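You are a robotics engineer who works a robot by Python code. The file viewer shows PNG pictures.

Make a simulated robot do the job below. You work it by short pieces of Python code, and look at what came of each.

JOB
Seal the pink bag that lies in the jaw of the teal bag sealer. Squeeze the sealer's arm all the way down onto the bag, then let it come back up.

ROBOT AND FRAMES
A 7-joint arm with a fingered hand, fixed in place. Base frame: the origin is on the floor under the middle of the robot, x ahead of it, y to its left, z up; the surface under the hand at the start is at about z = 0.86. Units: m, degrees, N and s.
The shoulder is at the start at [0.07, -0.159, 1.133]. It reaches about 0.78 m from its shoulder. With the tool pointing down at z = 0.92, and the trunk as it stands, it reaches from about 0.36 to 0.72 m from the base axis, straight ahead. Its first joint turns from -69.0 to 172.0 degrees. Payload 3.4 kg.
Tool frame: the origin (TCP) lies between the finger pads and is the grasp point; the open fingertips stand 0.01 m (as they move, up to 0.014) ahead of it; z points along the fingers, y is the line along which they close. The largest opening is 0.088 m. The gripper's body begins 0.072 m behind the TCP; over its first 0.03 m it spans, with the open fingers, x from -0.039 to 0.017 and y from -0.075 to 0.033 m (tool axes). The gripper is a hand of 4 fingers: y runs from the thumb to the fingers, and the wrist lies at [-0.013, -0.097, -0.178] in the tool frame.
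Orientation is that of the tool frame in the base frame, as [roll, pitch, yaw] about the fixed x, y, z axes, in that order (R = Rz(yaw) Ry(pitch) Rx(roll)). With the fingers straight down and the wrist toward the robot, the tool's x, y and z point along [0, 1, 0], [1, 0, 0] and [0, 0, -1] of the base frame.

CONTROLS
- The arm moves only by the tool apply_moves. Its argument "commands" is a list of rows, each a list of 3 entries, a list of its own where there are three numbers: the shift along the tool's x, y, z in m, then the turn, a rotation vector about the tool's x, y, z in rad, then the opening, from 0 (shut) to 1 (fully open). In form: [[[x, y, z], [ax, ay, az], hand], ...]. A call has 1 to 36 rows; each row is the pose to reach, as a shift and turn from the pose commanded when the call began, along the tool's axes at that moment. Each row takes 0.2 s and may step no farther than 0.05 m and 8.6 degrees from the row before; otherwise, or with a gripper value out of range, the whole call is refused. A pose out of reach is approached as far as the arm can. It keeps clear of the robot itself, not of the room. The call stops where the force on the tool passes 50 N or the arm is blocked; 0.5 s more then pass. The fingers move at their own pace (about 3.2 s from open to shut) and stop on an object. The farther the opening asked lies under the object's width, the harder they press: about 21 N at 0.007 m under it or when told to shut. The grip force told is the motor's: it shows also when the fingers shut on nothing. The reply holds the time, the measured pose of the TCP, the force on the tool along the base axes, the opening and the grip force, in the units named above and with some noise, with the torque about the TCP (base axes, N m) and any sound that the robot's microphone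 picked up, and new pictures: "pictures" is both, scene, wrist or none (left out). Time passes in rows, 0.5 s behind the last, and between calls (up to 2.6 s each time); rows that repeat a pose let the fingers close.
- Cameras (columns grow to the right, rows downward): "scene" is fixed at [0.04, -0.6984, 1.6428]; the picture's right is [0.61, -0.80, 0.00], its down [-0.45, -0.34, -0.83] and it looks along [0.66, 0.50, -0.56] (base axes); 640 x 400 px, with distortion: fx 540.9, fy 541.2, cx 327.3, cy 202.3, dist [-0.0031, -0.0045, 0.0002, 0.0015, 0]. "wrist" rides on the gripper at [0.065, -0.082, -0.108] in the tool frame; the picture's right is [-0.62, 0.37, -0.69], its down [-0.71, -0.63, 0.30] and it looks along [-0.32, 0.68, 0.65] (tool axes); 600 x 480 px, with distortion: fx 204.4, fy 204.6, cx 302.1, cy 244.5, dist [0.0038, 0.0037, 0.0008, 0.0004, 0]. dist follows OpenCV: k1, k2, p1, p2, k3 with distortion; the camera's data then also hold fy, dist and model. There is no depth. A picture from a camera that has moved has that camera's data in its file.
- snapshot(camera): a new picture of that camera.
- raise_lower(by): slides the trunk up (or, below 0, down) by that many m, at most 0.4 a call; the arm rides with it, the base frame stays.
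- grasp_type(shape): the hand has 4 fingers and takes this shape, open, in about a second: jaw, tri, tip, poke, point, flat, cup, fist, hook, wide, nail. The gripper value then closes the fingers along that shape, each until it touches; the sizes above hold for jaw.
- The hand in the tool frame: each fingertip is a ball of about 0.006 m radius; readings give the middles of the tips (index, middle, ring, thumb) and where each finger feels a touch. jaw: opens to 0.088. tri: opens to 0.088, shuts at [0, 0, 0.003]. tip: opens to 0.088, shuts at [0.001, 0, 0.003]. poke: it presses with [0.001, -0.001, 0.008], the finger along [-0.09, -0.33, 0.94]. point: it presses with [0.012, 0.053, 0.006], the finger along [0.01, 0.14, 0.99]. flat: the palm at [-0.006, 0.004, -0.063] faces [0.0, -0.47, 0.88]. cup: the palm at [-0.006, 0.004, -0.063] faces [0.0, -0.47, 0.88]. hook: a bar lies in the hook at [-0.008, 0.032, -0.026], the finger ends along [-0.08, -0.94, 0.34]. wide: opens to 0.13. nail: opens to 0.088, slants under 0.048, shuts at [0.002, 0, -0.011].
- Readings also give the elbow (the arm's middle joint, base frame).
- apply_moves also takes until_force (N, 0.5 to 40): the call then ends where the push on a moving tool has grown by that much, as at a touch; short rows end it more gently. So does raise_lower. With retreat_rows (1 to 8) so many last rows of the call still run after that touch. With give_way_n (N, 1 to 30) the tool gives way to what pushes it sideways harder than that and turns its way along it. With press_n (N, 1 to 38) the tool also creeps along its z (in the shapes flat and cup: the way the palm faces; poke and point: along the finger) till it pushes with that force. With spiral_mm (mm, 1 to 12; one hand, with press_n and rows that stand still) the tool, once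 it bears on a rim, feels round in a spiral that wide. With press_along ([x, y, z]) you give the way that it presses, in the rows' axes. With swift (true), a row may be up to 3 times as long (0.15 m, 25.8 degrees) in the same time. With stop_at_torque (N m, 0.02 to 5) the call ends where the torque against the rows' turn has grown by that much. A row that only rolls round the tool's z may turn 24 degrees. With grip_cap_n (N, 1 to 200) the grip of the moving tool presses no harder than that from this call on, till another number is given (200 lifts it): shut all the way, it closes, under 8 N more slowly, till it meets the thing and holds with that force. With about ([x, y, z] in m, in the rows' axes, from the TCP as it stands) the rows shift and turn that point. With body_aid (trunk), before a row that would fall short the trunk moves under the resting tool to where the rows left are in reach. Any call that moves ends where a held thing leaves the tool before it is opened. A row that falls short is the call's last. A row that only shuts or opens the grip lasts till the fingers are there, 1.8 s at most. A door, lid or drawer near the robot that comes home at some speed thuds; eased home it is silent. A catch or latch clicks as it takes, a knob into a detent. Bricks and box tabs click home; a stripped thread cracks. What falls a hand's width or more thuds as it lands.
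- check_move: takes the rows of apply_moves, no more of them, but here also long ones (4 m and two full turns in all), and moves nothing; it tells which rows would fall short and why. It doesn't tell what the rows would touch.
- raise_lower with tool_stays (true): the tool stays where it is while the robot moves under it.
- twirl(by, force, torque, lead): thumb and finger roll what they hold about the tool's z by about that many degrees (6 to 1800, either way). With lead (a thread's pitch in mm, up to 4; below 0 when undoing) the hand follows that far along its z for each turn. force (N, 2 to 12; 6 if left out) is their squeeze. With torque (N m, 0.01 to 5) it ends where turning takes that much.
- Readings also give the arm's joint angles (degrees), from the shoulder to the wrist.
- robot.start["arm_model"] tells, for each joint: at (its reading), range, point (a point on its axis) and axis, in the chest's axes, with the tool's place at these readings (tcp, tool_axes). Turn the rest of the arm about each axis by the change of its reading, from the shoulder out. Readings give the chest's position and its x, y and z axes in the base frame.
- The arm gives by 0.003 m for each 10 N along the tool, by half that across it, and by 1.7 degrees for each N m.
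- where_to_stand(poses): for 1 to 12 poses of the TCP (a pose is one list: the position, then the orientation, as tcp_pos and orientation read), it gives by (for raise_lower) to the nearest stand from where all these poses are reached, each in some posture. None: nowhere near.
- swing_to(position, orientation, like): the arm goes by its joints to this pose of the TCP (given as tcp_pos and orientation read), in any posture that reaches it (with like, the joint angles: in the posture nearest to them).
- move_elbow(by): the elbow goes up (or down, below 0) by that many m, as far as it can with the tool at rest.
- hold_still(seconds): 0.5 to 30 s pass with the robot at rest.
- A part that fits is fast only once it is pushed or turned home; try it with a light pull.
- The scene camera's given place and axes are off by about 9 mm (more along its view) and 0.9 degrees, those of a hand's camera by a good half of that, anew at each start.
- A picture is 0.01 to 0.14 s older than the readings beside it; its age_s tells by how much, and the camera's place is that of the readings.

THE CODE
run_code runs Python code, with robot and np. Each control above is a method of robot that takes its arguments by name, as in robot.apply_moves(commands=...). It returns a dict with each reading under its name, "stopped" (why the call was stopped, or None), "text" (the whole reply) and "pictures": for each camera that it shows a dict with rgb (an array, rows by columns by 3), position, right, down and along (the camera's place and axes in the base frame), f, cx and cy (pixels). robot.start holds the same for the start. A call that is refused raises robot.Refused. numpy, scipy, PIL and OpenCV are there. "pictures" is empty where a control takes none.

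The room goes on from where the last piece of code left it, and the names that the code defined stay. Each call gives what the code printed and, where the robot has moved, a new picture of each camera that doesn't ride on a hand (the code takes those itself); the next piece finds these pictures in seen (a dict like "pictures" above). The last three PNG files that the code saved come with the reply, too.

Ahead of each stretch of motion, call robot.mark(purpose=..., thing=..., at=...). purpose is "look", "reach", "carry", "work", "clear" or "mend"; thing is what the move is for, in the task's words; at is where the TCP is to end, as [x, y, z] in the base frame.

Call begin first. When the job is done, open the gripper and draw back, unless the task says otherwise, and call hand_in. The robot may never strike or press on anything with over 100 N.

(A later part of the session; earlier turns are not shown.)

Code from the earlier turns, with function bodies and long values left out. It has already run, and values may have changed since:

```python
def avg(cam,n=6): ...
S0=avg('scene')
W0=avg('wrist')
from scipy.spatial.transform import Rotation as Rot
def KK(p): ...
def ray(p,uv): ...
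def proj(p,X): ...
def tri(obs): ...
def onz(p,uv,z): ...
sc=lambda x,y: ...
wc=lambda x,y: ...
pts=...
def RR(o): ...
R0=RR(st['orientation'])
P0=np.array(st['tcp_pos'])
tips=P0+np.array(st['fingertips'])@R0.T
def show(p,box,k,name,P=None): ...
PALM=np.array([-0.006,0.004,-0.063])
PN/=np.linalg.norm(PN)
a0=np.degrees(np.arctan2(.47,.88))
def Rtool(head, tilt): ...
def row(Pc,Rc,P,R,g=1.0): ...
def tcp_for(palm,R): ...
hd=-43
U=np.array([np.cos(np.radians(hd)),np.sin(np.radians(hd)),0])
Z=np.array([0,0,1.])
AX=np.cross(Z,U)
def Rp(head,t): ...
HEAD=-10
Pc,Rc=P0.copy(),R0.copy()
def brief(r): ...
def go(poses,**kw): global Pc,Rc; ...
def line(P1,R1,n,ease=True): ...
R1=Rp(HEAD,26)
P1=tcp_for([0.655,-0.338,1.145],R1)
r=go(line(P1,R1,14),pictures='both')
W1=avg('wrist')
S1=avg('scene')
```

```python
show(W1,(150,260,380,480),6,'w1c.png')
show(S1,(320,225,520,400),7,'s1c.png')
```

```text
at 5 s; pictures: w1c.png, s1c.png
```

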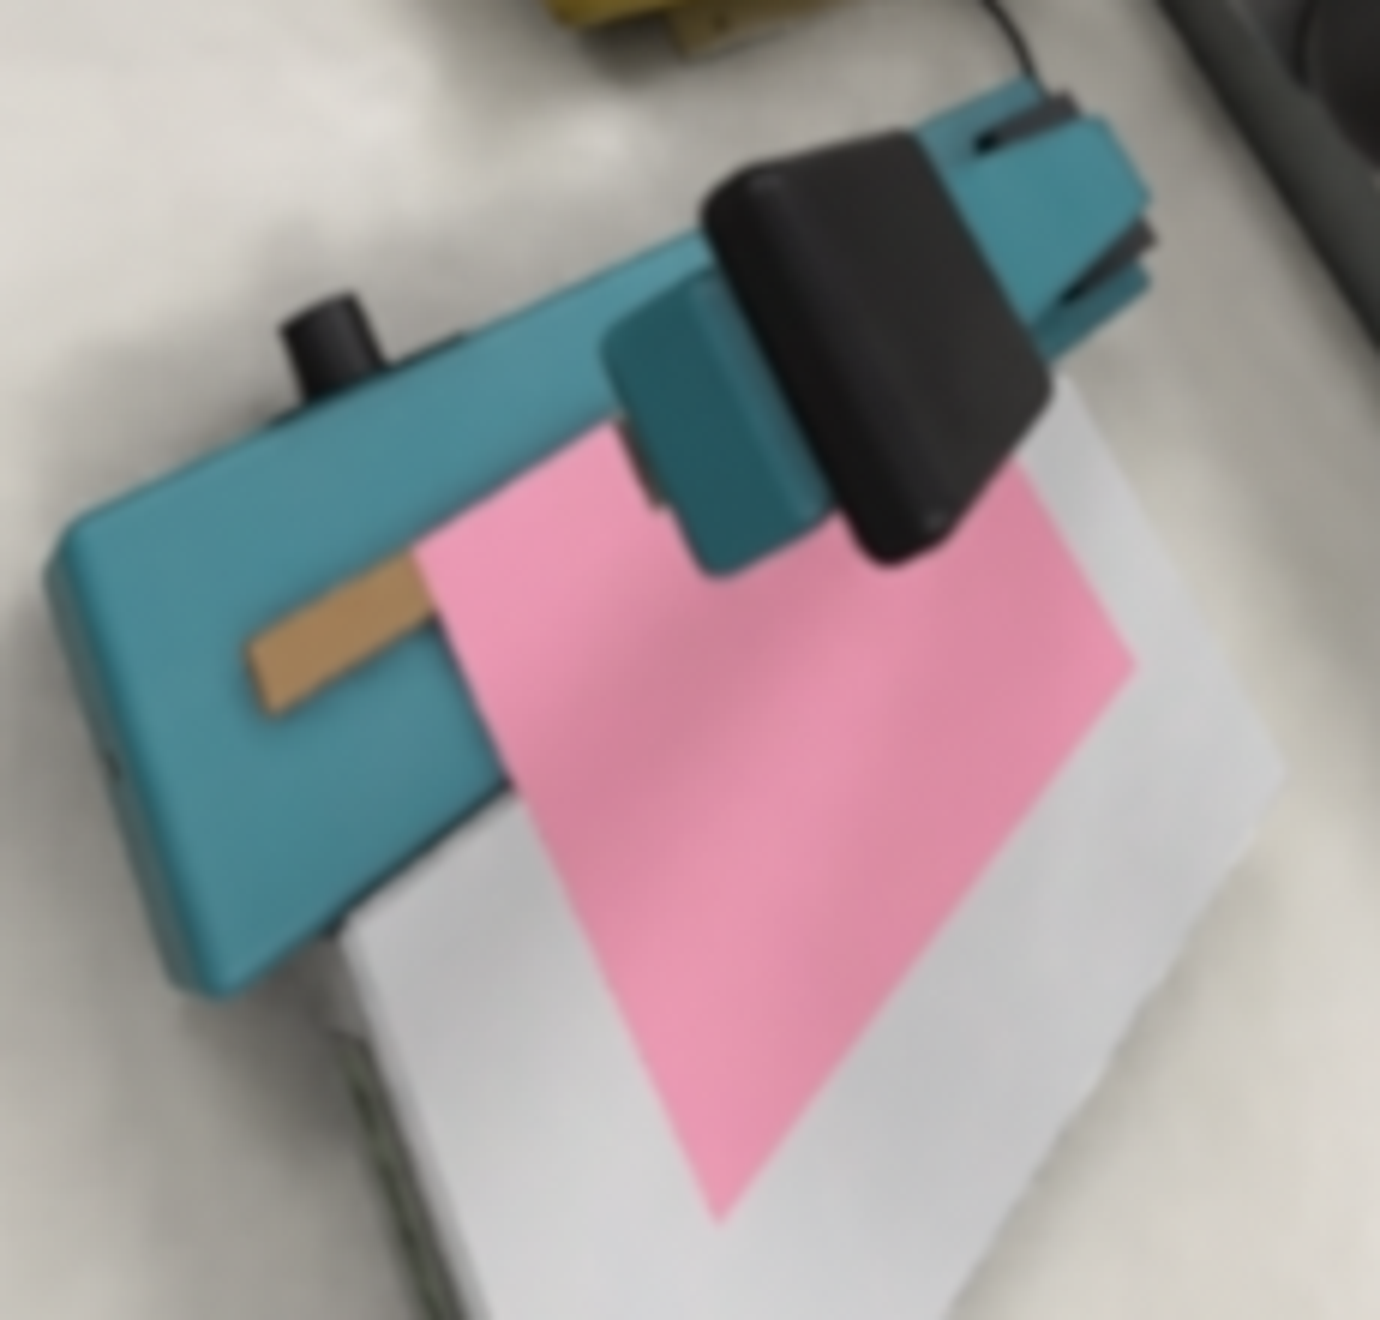

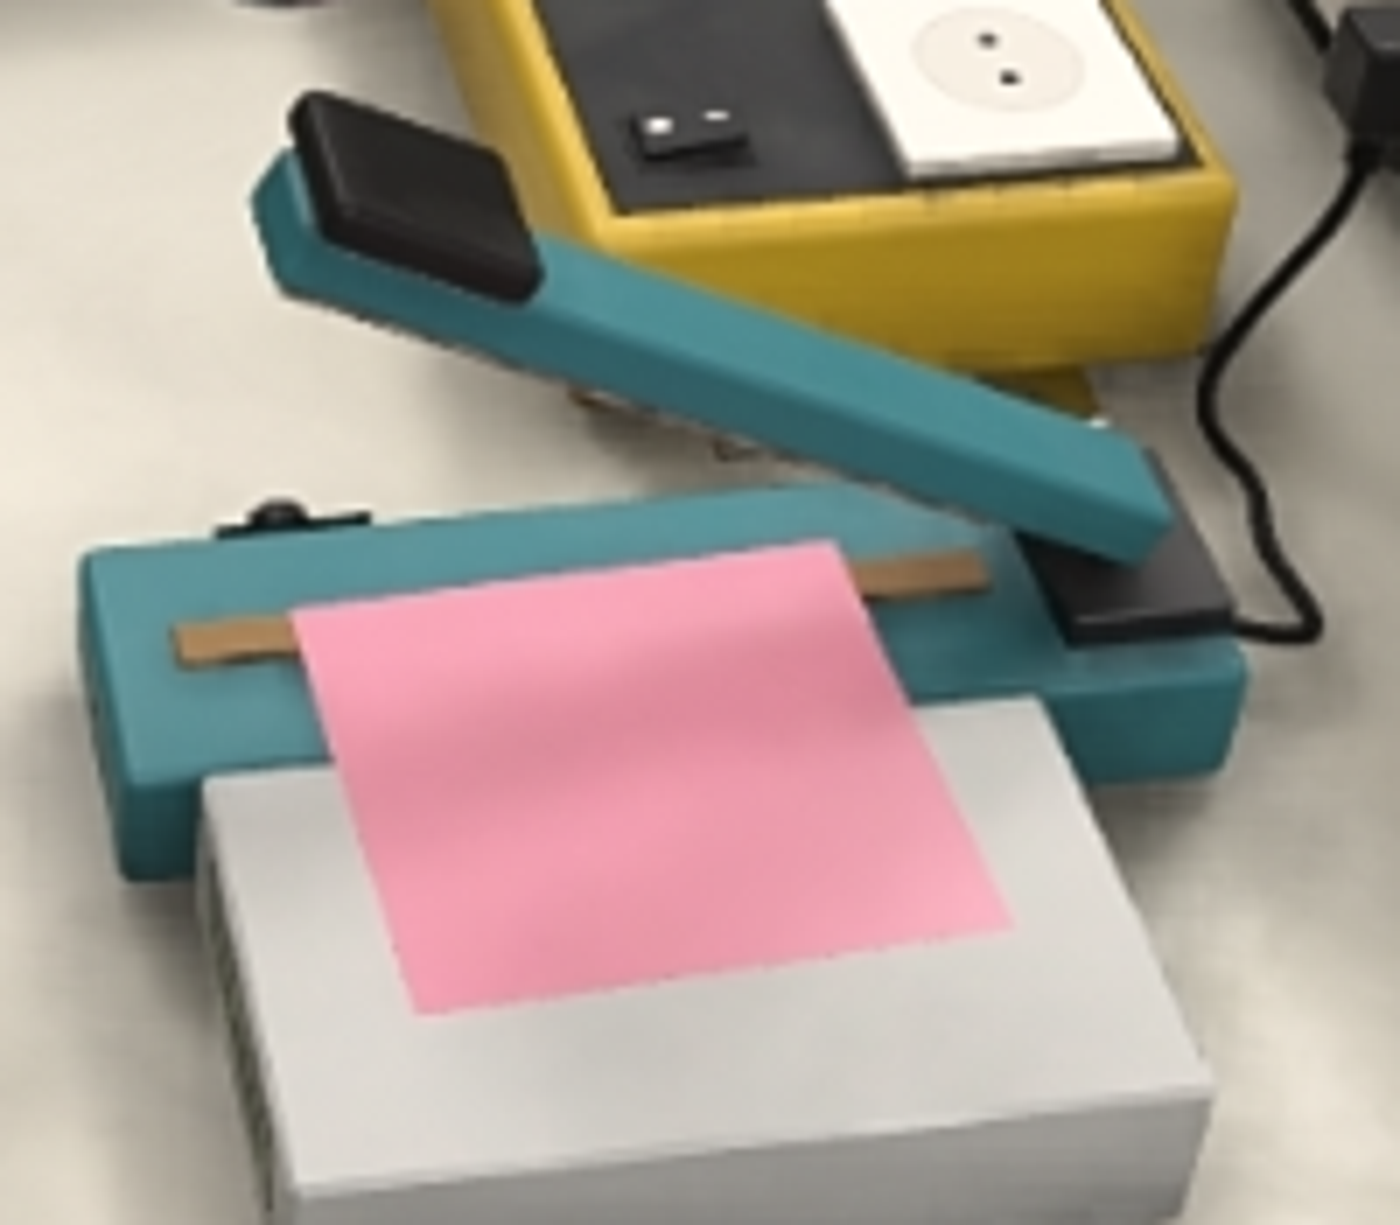

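```python
from scipy.optimize import least_squares
w1c=lambda x,y:(150+x/6-.5,260+y/6-.5)
w1f=lambda x,y:(x/2-.5,y/2-.5)
cc=lambda x,y:(240+x/4-.5,90+y/4-.5)
obs={}
for k in ('bagFL','bagFR','bagNR','bagNL','boxNL','boxNR','boxFR','boxFL','stripNL','stripNR','sock_NL','sock_NR','hingeNR','armend','baseNLtop','baseNLbot'):
    obs[k]={'S':sc(*pts[k][0]),'W0':wc(*pts[k][1])}
for k,v in {'bagFL':(412,547),'bagNR':(1137,665),'bagNL':(719,1227),'boxNR':(1287,770),'boxFL':(343,925),'stripNL':(275,715),'hingeNR':(1158,238),'armend':(1152,197),'baseNLtop':(220,985)}.items(): obs[k]['W1']=w1c(*v)
obs['sock_NL']['W1']=w1f(592,464);obs['sock_NR']['W1']=w1f(643,453)
obs['stripFL']={'S':sc(172,626),'W0':wc(225,552),'W1':w1c(247,645)}
obs['padNL']={'S':sc(345,210),'W1':w1c(935,525)}
obs['padFL']={'S':sc(315,95),'W1':w1c(765,175)}
obs['padNR']={'S':sc(538,262),'W1':w1c(1050,385)}
obs['padFR']={'S':sc(497,152),'W1':w1c(912,135)}
obs['armendF']={'S':sc(1132,440),'W1':w1c(1103,118)}
obs['armtipNb']={'S':sc(285,293),'W1':w1c(712,578)}
obs['armtipFb']={'S':sc(251,203),'W1':w1c(602,342)}
obs['red']={'S':cc(661,492),'W0':wc(670,50),'W1':w1f(484,359)}
obs['green']={'S':cc(639,441),'W0':w1f(536,218),'W1':w1f(464,322)}
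obs['binNLb']={'S':cc(189,498),'W0':w1f(353,115),'W1':w1f(52,276)}
obs['binNRt']={'S':cc(577,308),'W0':w1f(531,153),'W1':w1f(422,223)}
keys=list(obs)
base={'S':S0,'W0':W0,'W1':W1}
def adj(p,x):
    q=dict(p);M=np.stack([p['right'],p['down'],p['along']],1)
    q['position']=p['position']+M@x[:3];M=M@Rot.from_rotvec(x[3:]).as_matrix()
    q['right'],q['down'],q['along']=M.T;return q
def cams(x): return {'S':adj(S0,x[:6]),'W0':adj(W0,x[6:12]),'W1':adj(W1,x[6:12])}
tS=np.array([(240+x/8-.5,250+y/8-.5) for x,y in ((662,422),(751,474),(838,503))])
tW=np.array([(230+x/7-.5,200+y/7-.5) for x,y in ((558,236),(620,314),(700,385))])
def res(x):
    c=cams(x);X=x[12:].reshape(-1,3);o=[]
    for k,P in zip(keys,X):
        for n,uv in obs[k].items(): o+=list((proj(c[n],P)[0]-uv)/.6)
    o+=list((proj(c['S'],tips[:3])-tS).ravel()/1.2)+list((proj(c['W0'],tips[:3])-tW).ravel()/1.0)
    o+=list(x[:3]/.007)+list(x[3:6]/.01)+list(x[6:9]/.004)+list(x[9:12]/.006)
    return np.array(o)
x0=np.r_[np.zeros(12),np.ravel([tri([(base[n],uv) for n,uv in obs[k].items()])[0] for k in keys])]
so=least_squares(res,x0,loss='soft_l1',x_scale=.01);print(so.x[:12],np.sqrt(np.mean(so.fun**2)))
XX=dict(zip(keys,so.x[12:].reshape(-1,3)));CX=so.x[:12]
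d=XX['stripNR']-XX['stripNL'];print('head',np.degrees(np.arctan2(d[1],d[0])))
d=XX['bagNR']-XX['bagNL'];print('head',np.degrees(np.arctan2(d[1],d[0])))
for k in keys: print(k,XX[k],np.round([XX[k]@U,XX[k]@AX],4))
```

```text
[-0.0017 -0.0039  0.0026 -0.0078  0.0054 -0.0026  0.0037  0.0015 -0.002  -0.0032 -0.0044  0.0005] 0.41741182777376373
head -44.49591916654983
head -42.29286293006739
bagFL [ 0.6432 -0.3213  0.9144] [0.6895 0.2037]
bagFR [ 0.7523 -0.4231  0.915 ] [0.8388 0.2036]
bagNR [ 0.666  -0.5176  0.9109] [0.8401 0.0757]
bagNL [ 0.5557 -0.4172  0.9117] [0.6909 0.0739]
boxNL [ 0.4984 -0.4219  0.9116] [0.6522 0.0313]
boxNR [ 0.653  -0.5739  0.9088] [0.869  0.0256]
boxFR [ 0.74   -0.4898  0.9093] [0.8753 0.1465]
boxFL [ 0.5859 -0.3345  0.9091] [0.6566 0.155 ]
stripNL [ 0.6118 -0.3088  0.9133] [0.658  0.1914]
stripNR [ 0.7678 -0.4621  0.9112] [0.8767 0.1857]
sock_NL [ 0.877  -0.3778  0.9397] [0.8991 0.3218]
sock_NR [ 0.9355 -0.4371  0.9407] [0.9823 0.3183]
hingeNR [ 0.7907 -0.5186  0.9191] [0.932 0.16 ]
armend [ 0.7897 -0.4986  0.939 ] [0.9176 0.1739]
baseNLtop [ 0.576  -0.3187  0.906 ] [0.6386 0.1597]
baseNLbot [ 0.5704 -0.3212  0.8771] [0.6362 0.1541]
stripFL [ 0.621  -0.2995  0.9122] [0.6584 0.2045]
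padNL [ 0.6236 -0.3425  1.0749] [0.6897 0.1748]
padFL [ 0.6561 -0.3127  1.0745] [0.693  0.2188]
padNR [ 0.6571 -0.3755  1.0522] [0.7366 0.1735]
padFR [ 0.6884 -0.3455  1.0513] [0.7391 0.2168]
armendF [ 0.8104 -0.4783  0.9394] [0.9188 0.2029]
armtipNb [ 0.6195 -0.3299  1.0456] [0.678  0.1812]
armtipFb [ 0.6404 -0.3068  1.0483] [0.6776 0.2124]
red [ 0.9363 -0.2402  0.9358] [0.8485 0.4629]
green [ 0.9697 -0.2058  0.9379] [0.8495 0.5108]
binNLb [0.8386 0.0272 0.8723] [0.5948 0.5918]
binNRt [ 1.0198 -0.1291  0.9752] [0.8339 0.6011]
at 5 s; pictures: none, as the robot has not moved
```

```python
PAD=np.mean([XX[k] for k in ('padNL','padFL','padNR','padFR')],0)
H=0.910*U+(PAD@AX)*AX+0.925*Z
TH0=28.5
def arc(t):
    palm=H+Rot.from_rotvec(AX*np.radians(t-TH0)).apply(PAD-H)
    R=Rp(HEAD,min(t,26));return tcp_for(palm,R),R
print(PAD,[arc(t)[0]+arc(t)[1]@PALM for t in (28.5,5,0)])
Pa,Ra=arc(TH0)
poses=[(Pc+(Pa-Pc)*s,Ra) for s in (.08,.26,.48,.66,.8,.91,1)]+[arc(t) for t in (26.6,24.6,22.4,20,17.5,15,12.5,10.2,8.1,6.3,5)]
print(robot.check_move(commands=[row(Pc,Rc,*p) for p in poses+[arc(0),arc(-4)]])['text'])
robot.mark(purpose='work',thing="the sealer's arm",at=list(map(float,poses[-1][0])))
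r=go(poses,pictures='both');print(r['text'])
W2=avg('wrist');S2=avg('scene')
show(W2,(0,0,600,480),2,'w2.png')
show(S2,(270,200,520,400),5,'s2.png')
```

```text
[ 0.6563 -0.344   1.0632] [array([ 0.6563, -0.344 ,  1.0632]), array([ 0.6278, -0.3175,  0.9739]), array([ 0.6254, -0.3152,  0.9533])]
every row is in reach
fingertips at the last pose, as now bent (base frame): [[0.712, -0.314, 0.935], [0.719, -0.333, 0.94], [0.707, -0.35, 0.941], [0.68, -0.281, 0.938]]
time: 9.0
tcp_pos: [0.6493, -0.3099, 0.9146]
orientation: [156.2, -2.8, 79.7]
wrist_force: [1.0, 1.6, 2.3]
moment: [0.0, 0.07, -0.01]
opening: 0.0001
grasp_force: 0.0
shape: flat
fingertips: [[0.0097, 0.079, -0.0185], [-0.009, 0.0884, -0.0154], [-0.0283, 0.083, -0.0201], [0.033, 0.0479, -0.039]]
touch: [-, -, -, [0.0191, 0.0045, -0.0555]]
joint angles: [107.6, -15.6, -47.3, 88.2, -28.8, 42.5, 71.6]
elbow: [0.3369, -0.106, 1.2011]
joints allow a turn about the tool's z of: [130.0, -100.0]
trunk travel left (down, up): [-0.756, 0.084]
chest position: [-0.0009, -0.0012, 1.1338]
chest axes: [[1.0, 0.0, -0.0005], [0.0, 1.0, 0.0005], [0.0005, -0.0005, 1.0]]
at 9 s; pictures: scene, w2.png, s2.png
```

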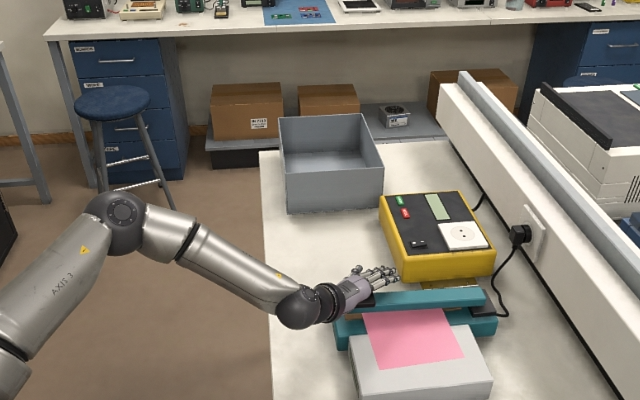

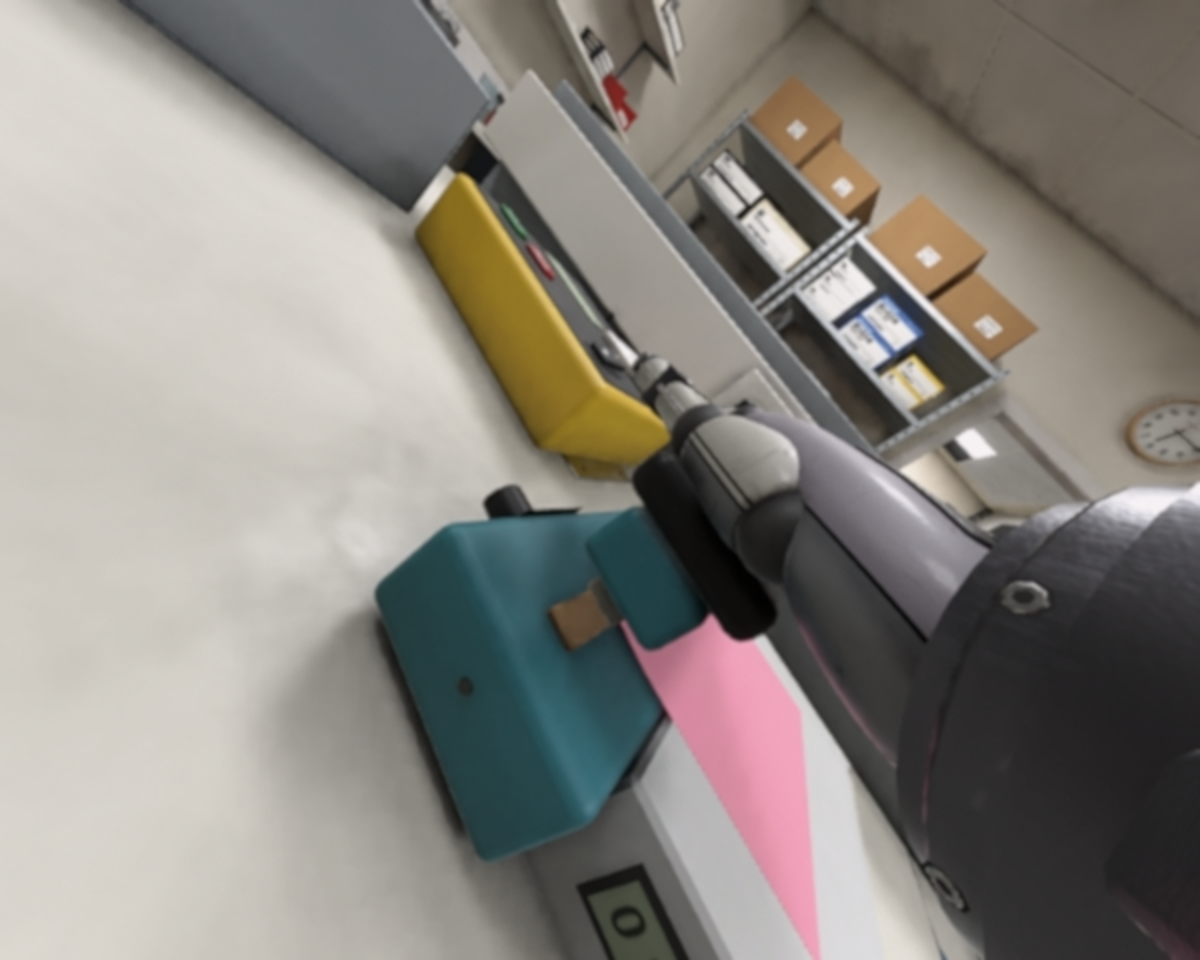

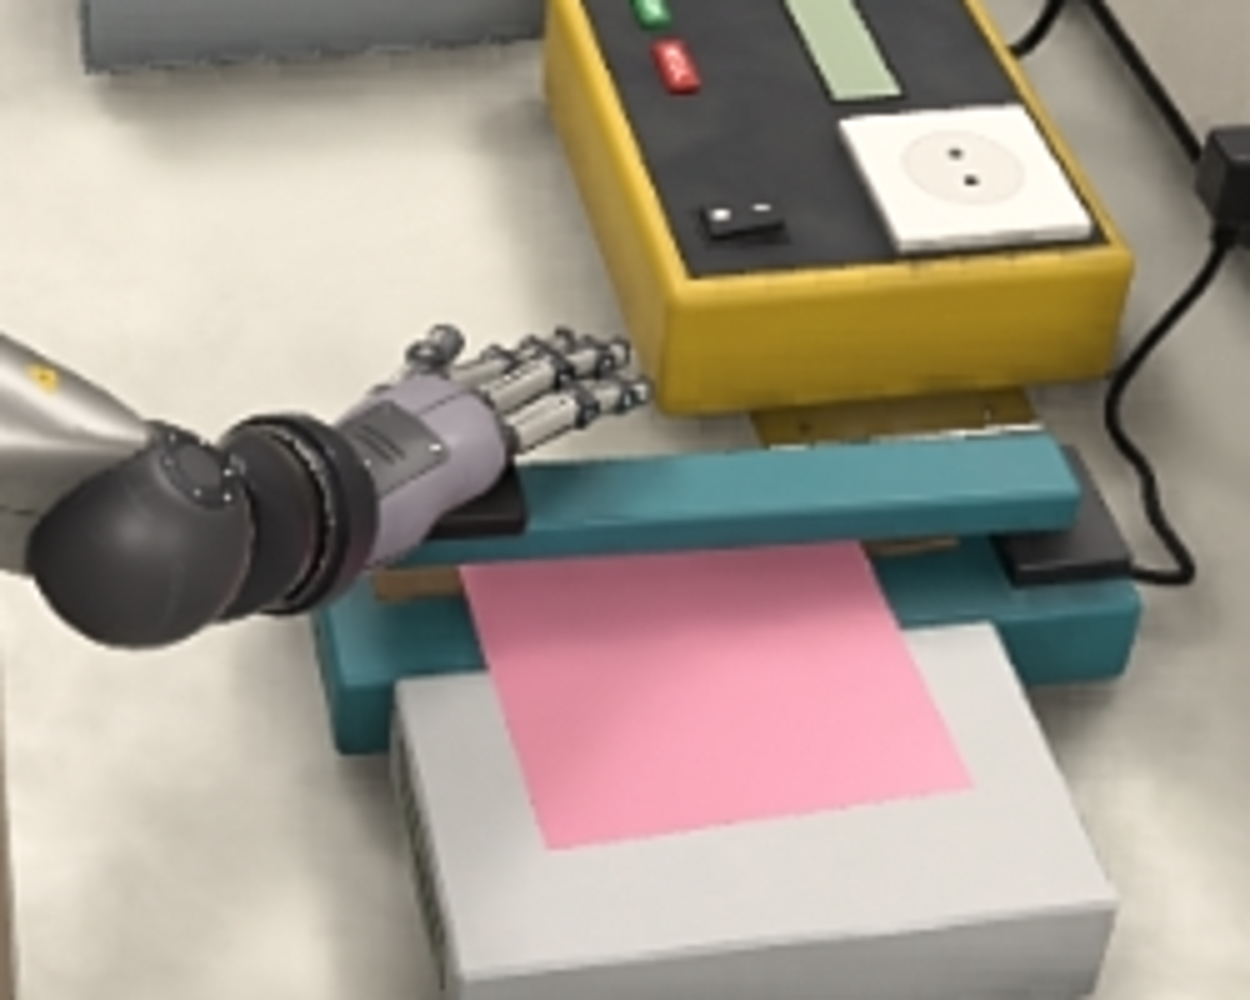

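```python
def arc(t):
    palm=H+Rot.from_rotvec(AX*np.radians(t-TH0)).apply(PAD-H)
    R=Rp(HEAD,np.clip(t,1,26));return tcp_for(palm,R),R
poses=[arc(t) for t in (4,3,2.2,1.5,.9,.3,-.3,-.9,-1.4,-1.9,-2.4,-2.9)]
robot.mark(purpose='work',thing="the sealer's arm",at=list(map(float,arc(0)[0])))
r=go(poses,until_force=22,pictures='both');print(r['text'])
print('palm',np.array(r['tcp_pos'])+RR(r['orientation'])@PALM)
show(r['pictures']['wrist'],(150,180,450,480),4,'w3a.png')
W3=avg('wrist',3);S3=avg('scene',3)
show(W3,(150,180,450,480),4,'w3.png')
show(S3,(270,200,520,400),5,'s3.png')
```

```text
time: 11.7
tcp_pos: [0.6498, -0.3126, 0.9045]
orientation: [153.8, -1.5, 79.5]
wrist_force: [-0.1, -2.4, 6.8]
moment: [0.3, 0.15, 0.06]
opening: 0.0001
grasp_force: 0.2
shape: flat
fingertips: [[0.009, 0.0791, -0.0177], [-0.009, 0.0884, -0.0154], [-0.0283, 0.083, -0.0201], [0.036, 0.0454, -0.0389]]
touch: [-, -, -, [0.0218, 0.0026, -0.0565]]
joint angles: [110.5, -10.5, -38.6, 88.2, -22.0, 40.6, 56.0]
elbow: [0.339, -0.1242, 1.2073]
joints allow a turn about the tool's z of: [40.0, -110.0]
trunk travel left (down, up): [-0.756, 0.084]
chest position: [0.0003, -0.0021, 1.1323]
chest axes: [[1.0, 0.0001, 0.0001], [-0.0001, 1.0, 0.0011], [-0.0001, -0.0011, 1.0]]
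heard: thud
stopped in row 11: the force on the tool changed by as much as was asked; the commanded pose now lies on the row's line, as far along as the tool got
palm [ 0.6246 -0.3156  0.9626]
at 12 s; pictures: scene, w3a.png, w3.png, s3.png
```

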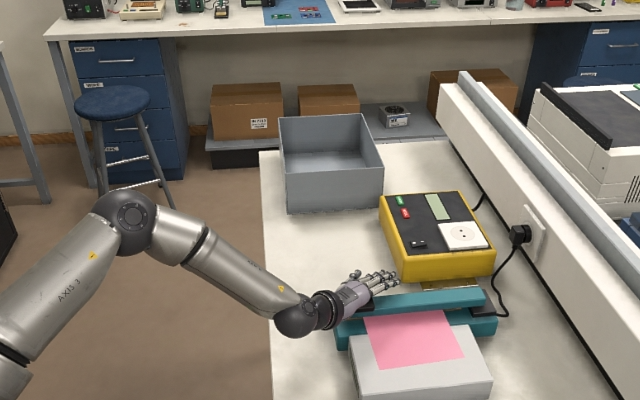

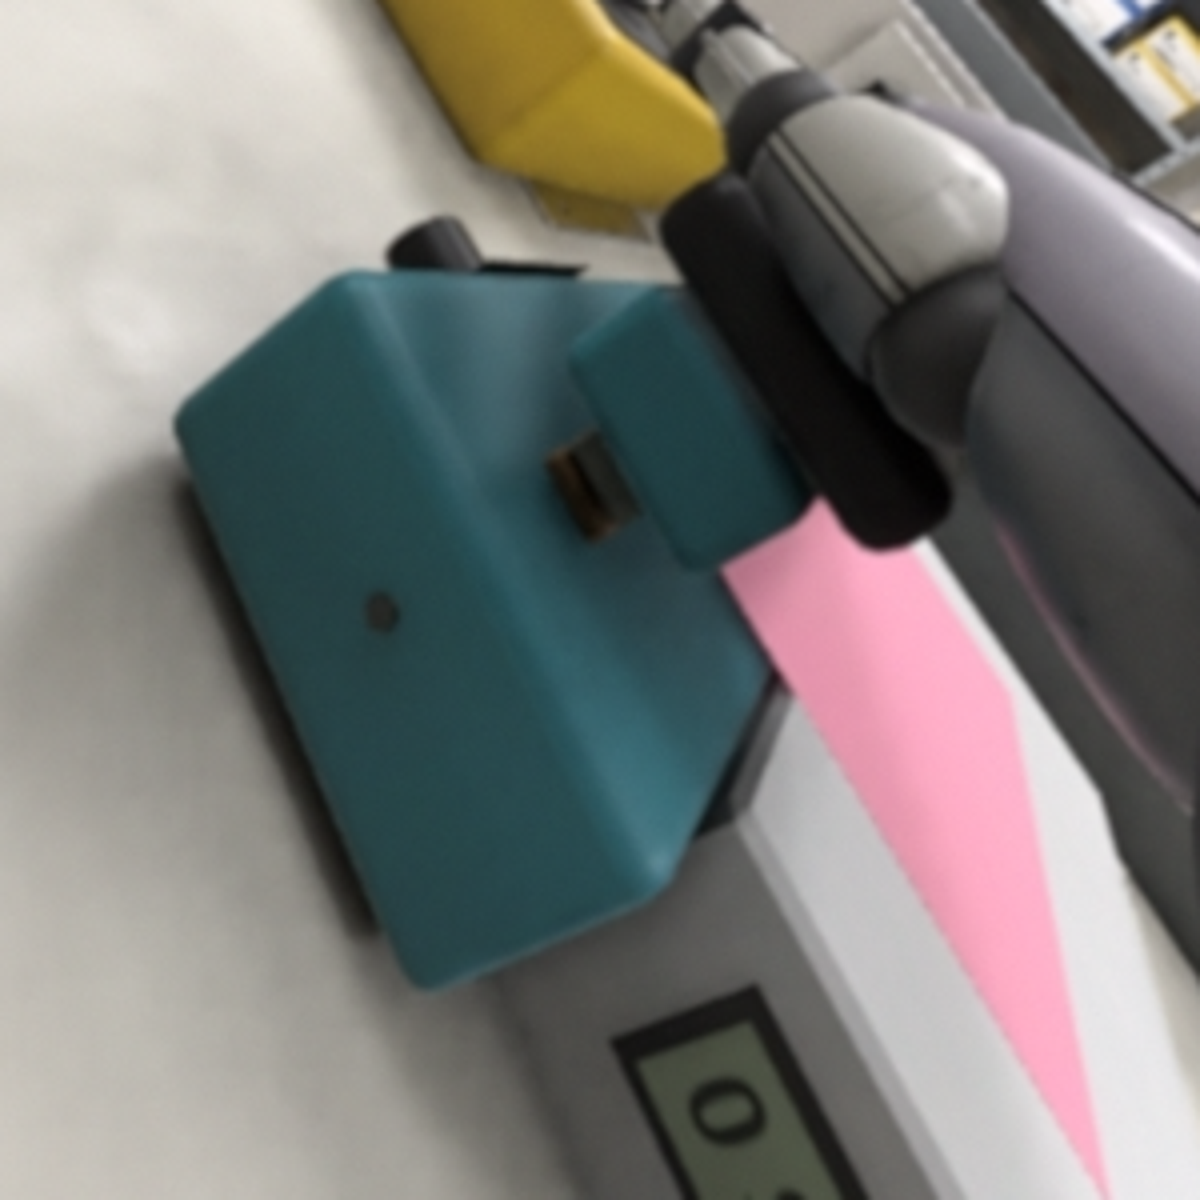

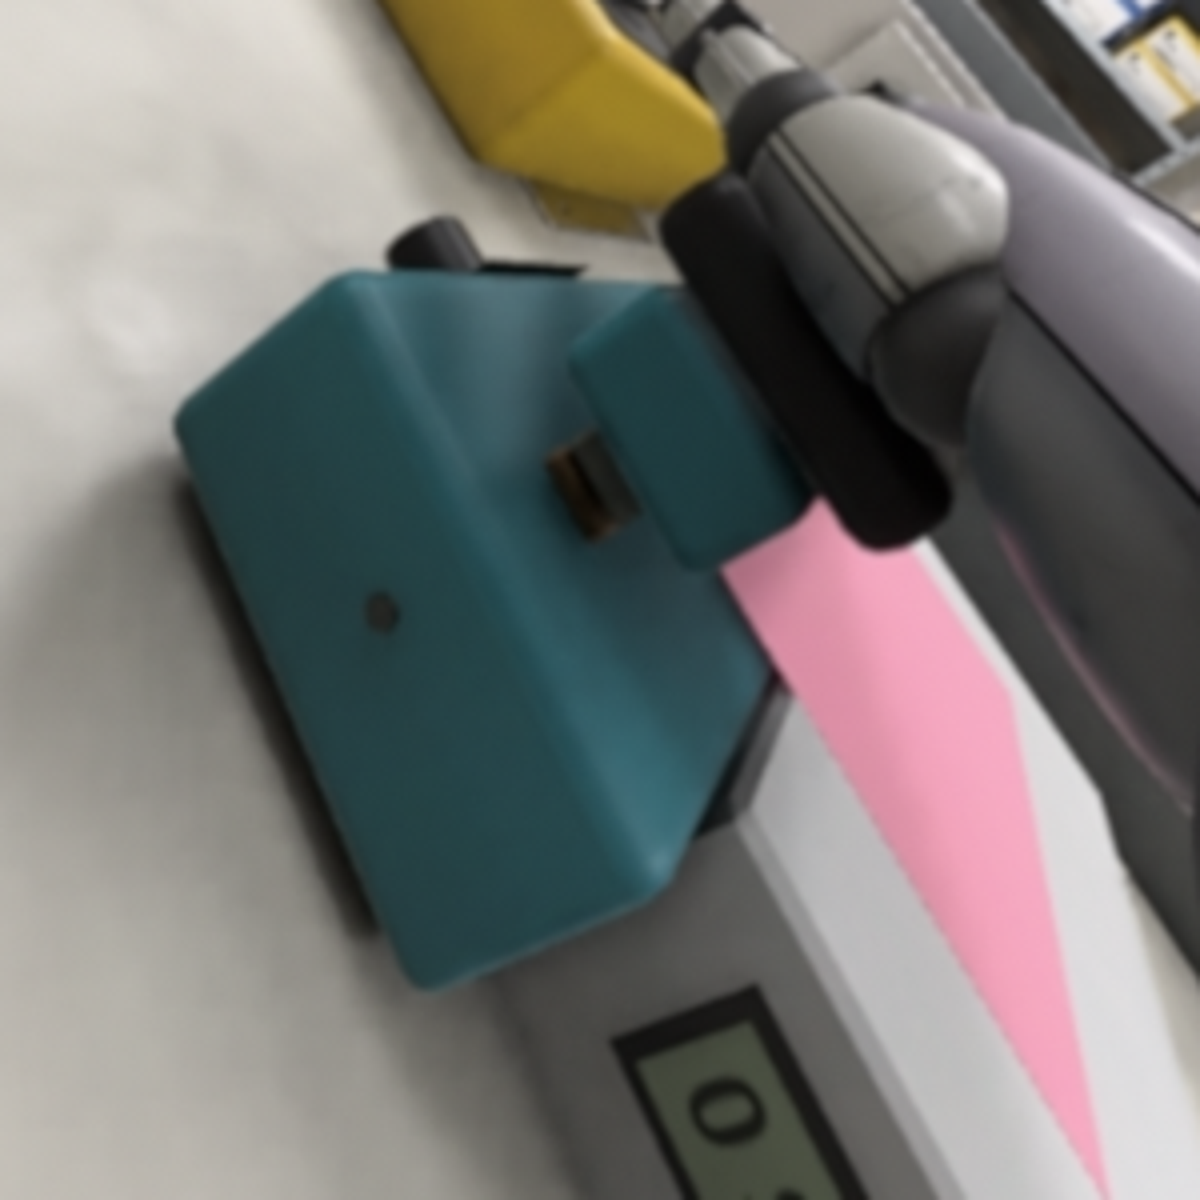

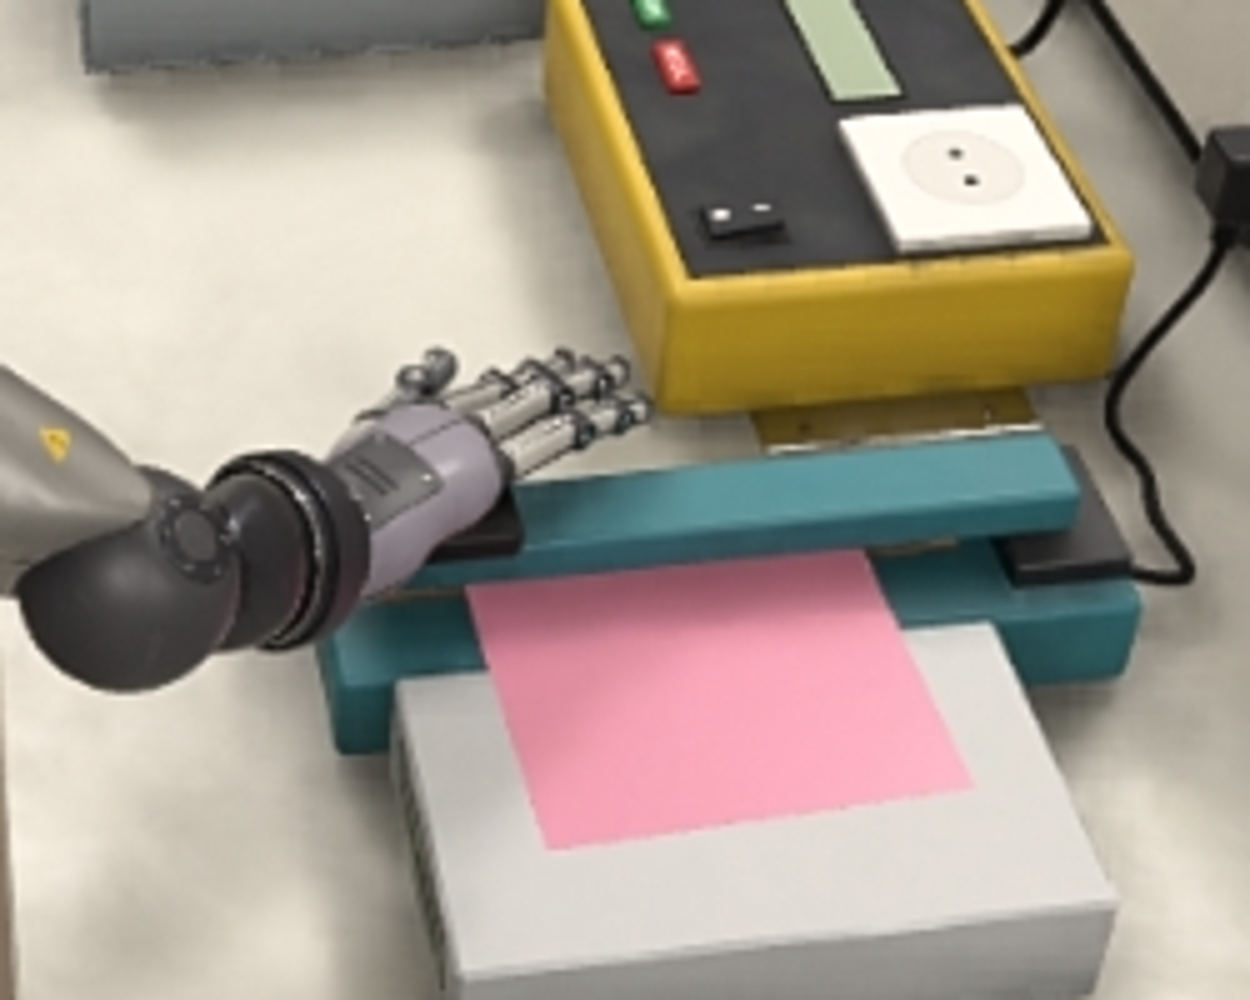

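```python
robot.mark(purpose='work',thing="the sealer's arm",at=list(map(float,Pc-0.003*Z)))
r=go([(Pc,Rc)]*6,press_n=28,pictures='both');print(r['text'])
print('palm',np.array(r['tcp_pos'])+RR(r['orientation'])@PALM)
show(r['pictures']['wrist'],(150,180,450,480),4,'w4a.png')
W4=avg('wrist',3);S4=avg('scene',3)
show(W4,(230,240,370,350),9,'w4.png')
show(S4,(270,200,520,400),5,'s4.png')
```

```text
time: 13.5
tcp_pos: [0.6495, -0.3103, 0.9025]
orientation: [153.0, -1.5, 80.2]
wrist_force: [2.0, -2.5, 27.1]
mean force: [1.78, -1.92, 21.68]
moment: [0.69, 0.73, -0.04]
opening: 0.0001
grasp_force: 0.1
shape: flat
fingertips: [[0.0092, 0.0808, -0.0199], [-0.009, 0.0884, -0.0154], [-0.0283, 0.083, -0.0201], [0.0326, 0.048, -0.039]]
touch: [-, -, -, [0.0184, 0.0003, -0.059]]
joint angles: [109.6, -10.5, -38.6, 87.6, -20.8, 41.3, 55.1]
elbow: [0.3401, -0.1254, 1.2055]
joints allow a turn about the tool's z of: [40.0, -100.0]
trunk travel left (down, up): [-0.756, 0.084]
chest position: [-0.004, -0.0002, 1.1324]
chest axes: [[1.0, 0.0001, 0.0029], [-0.0001, 1.0, -0.0004], [-0.0029, 0.0004, 1.0]]
palm [ 0.6235 -0.3134  0.9603]
at 14 s; pictures: scene, w4a.png, w4.png, s4.png
```

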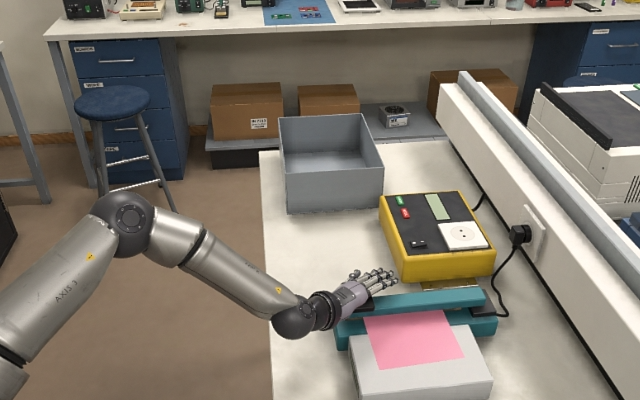

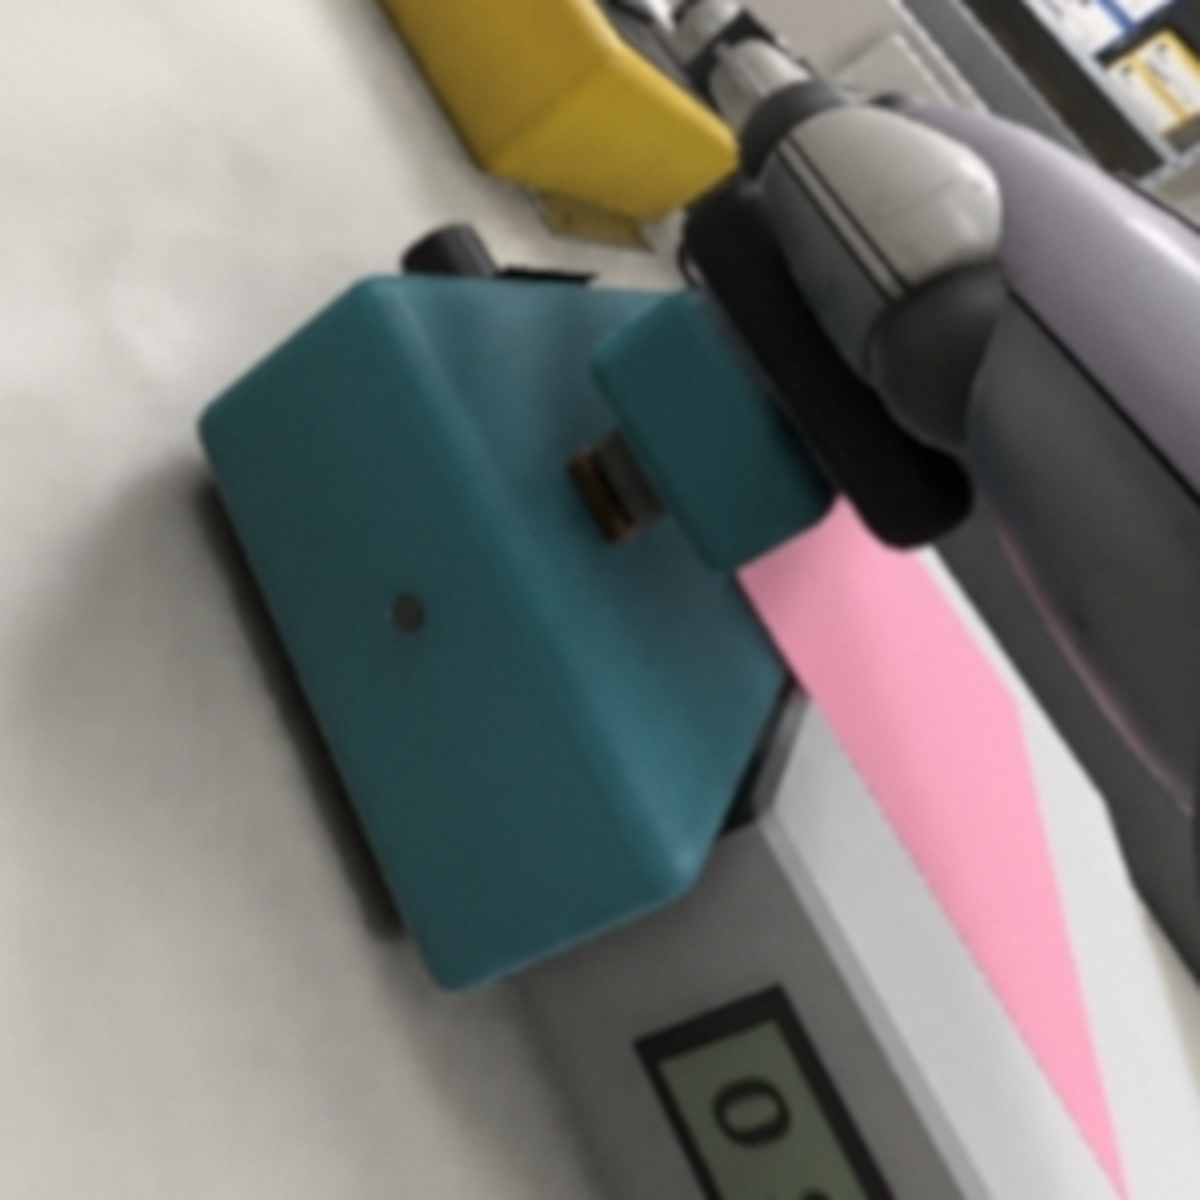

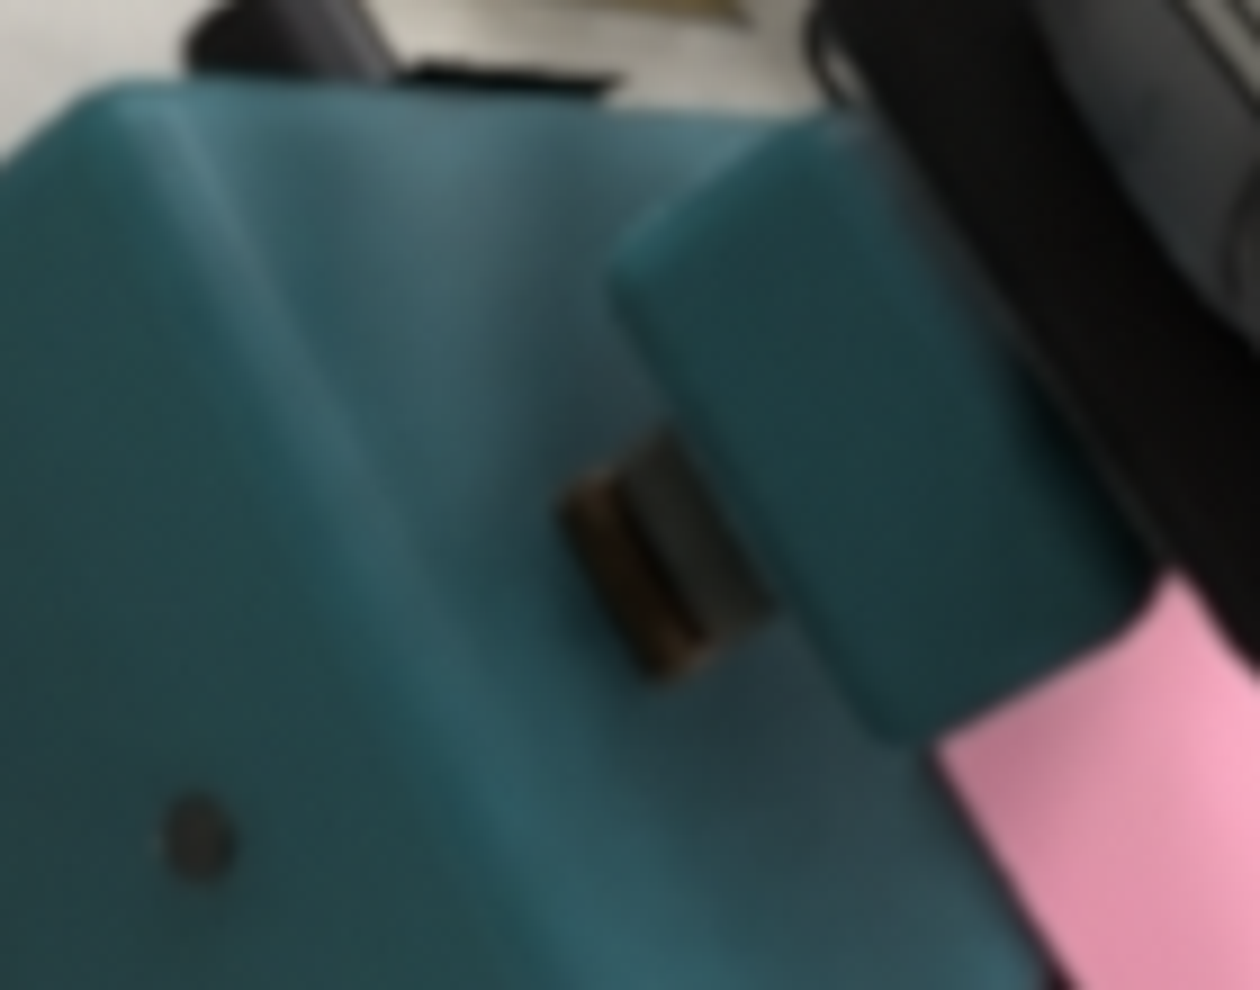

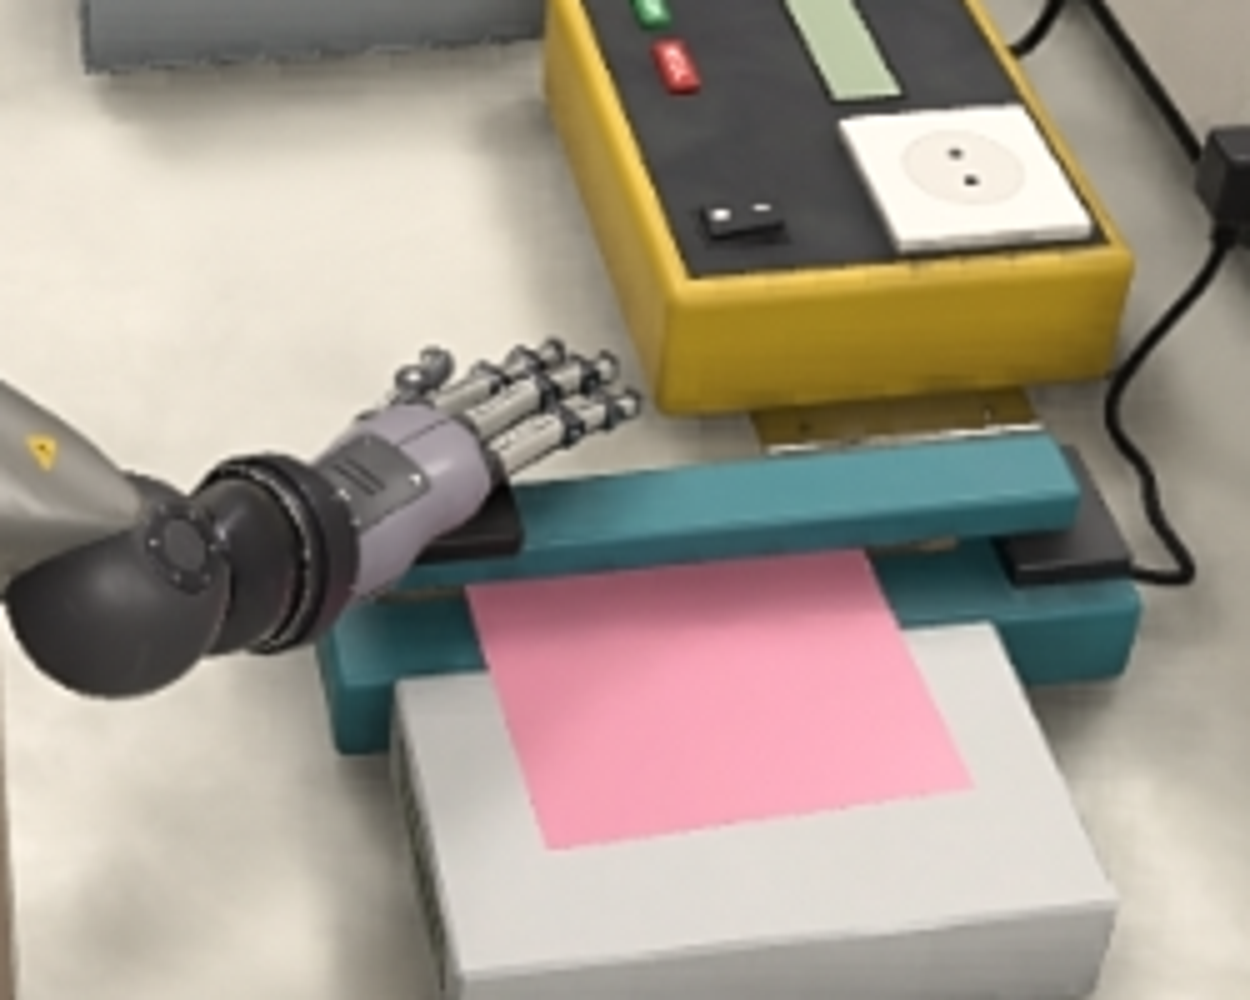

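```python
r=robot.hold_still(seconds=1.5);print(r['text'])
W5=avg('wrist',3)
show(W5,(150,180,450,480),4,'w5.png')
```

```text
time: 15.0
tcp_pos: [0.6495, -0.3106, 0.9024]
orientation: [153.2, -1.6, 80.0]
wrist_force: [2.3, -1.2, 27.1]
mean force: [2.82, -2.3, 26.95]
moment: [0.69, 0.69, -0.07]
opening: 0.0001
grasp_force: 0.2
shape: flat
fingertips: [[0.0099, 0.0808, -0.0212], [-0.009, 0.0884, -0.0154], [-0.0283, 0.083, -0.0201], [0.0338, 0.0481, -0.0402]]
touch: [-, -, -, [0.0187, 0.0007, -0.0592]]
joint angles: [109.7, -10.4, -38.5, 87.5, -21.0, 41.1, 55.3]
elbow: [0.3394, -0.1271, 1.2045]
trunk travel left (down, up): [-0.756, 0.084]
chest position: [-0.0039, -0.0002, 1.1323]
chest axes: [[1.0, 0.0, 0.0028], [0.0, 1.0, -0.0004], [-0.0028, 0.0004, 1.0]]
at 15 s; pictures: scene, w5.png
```

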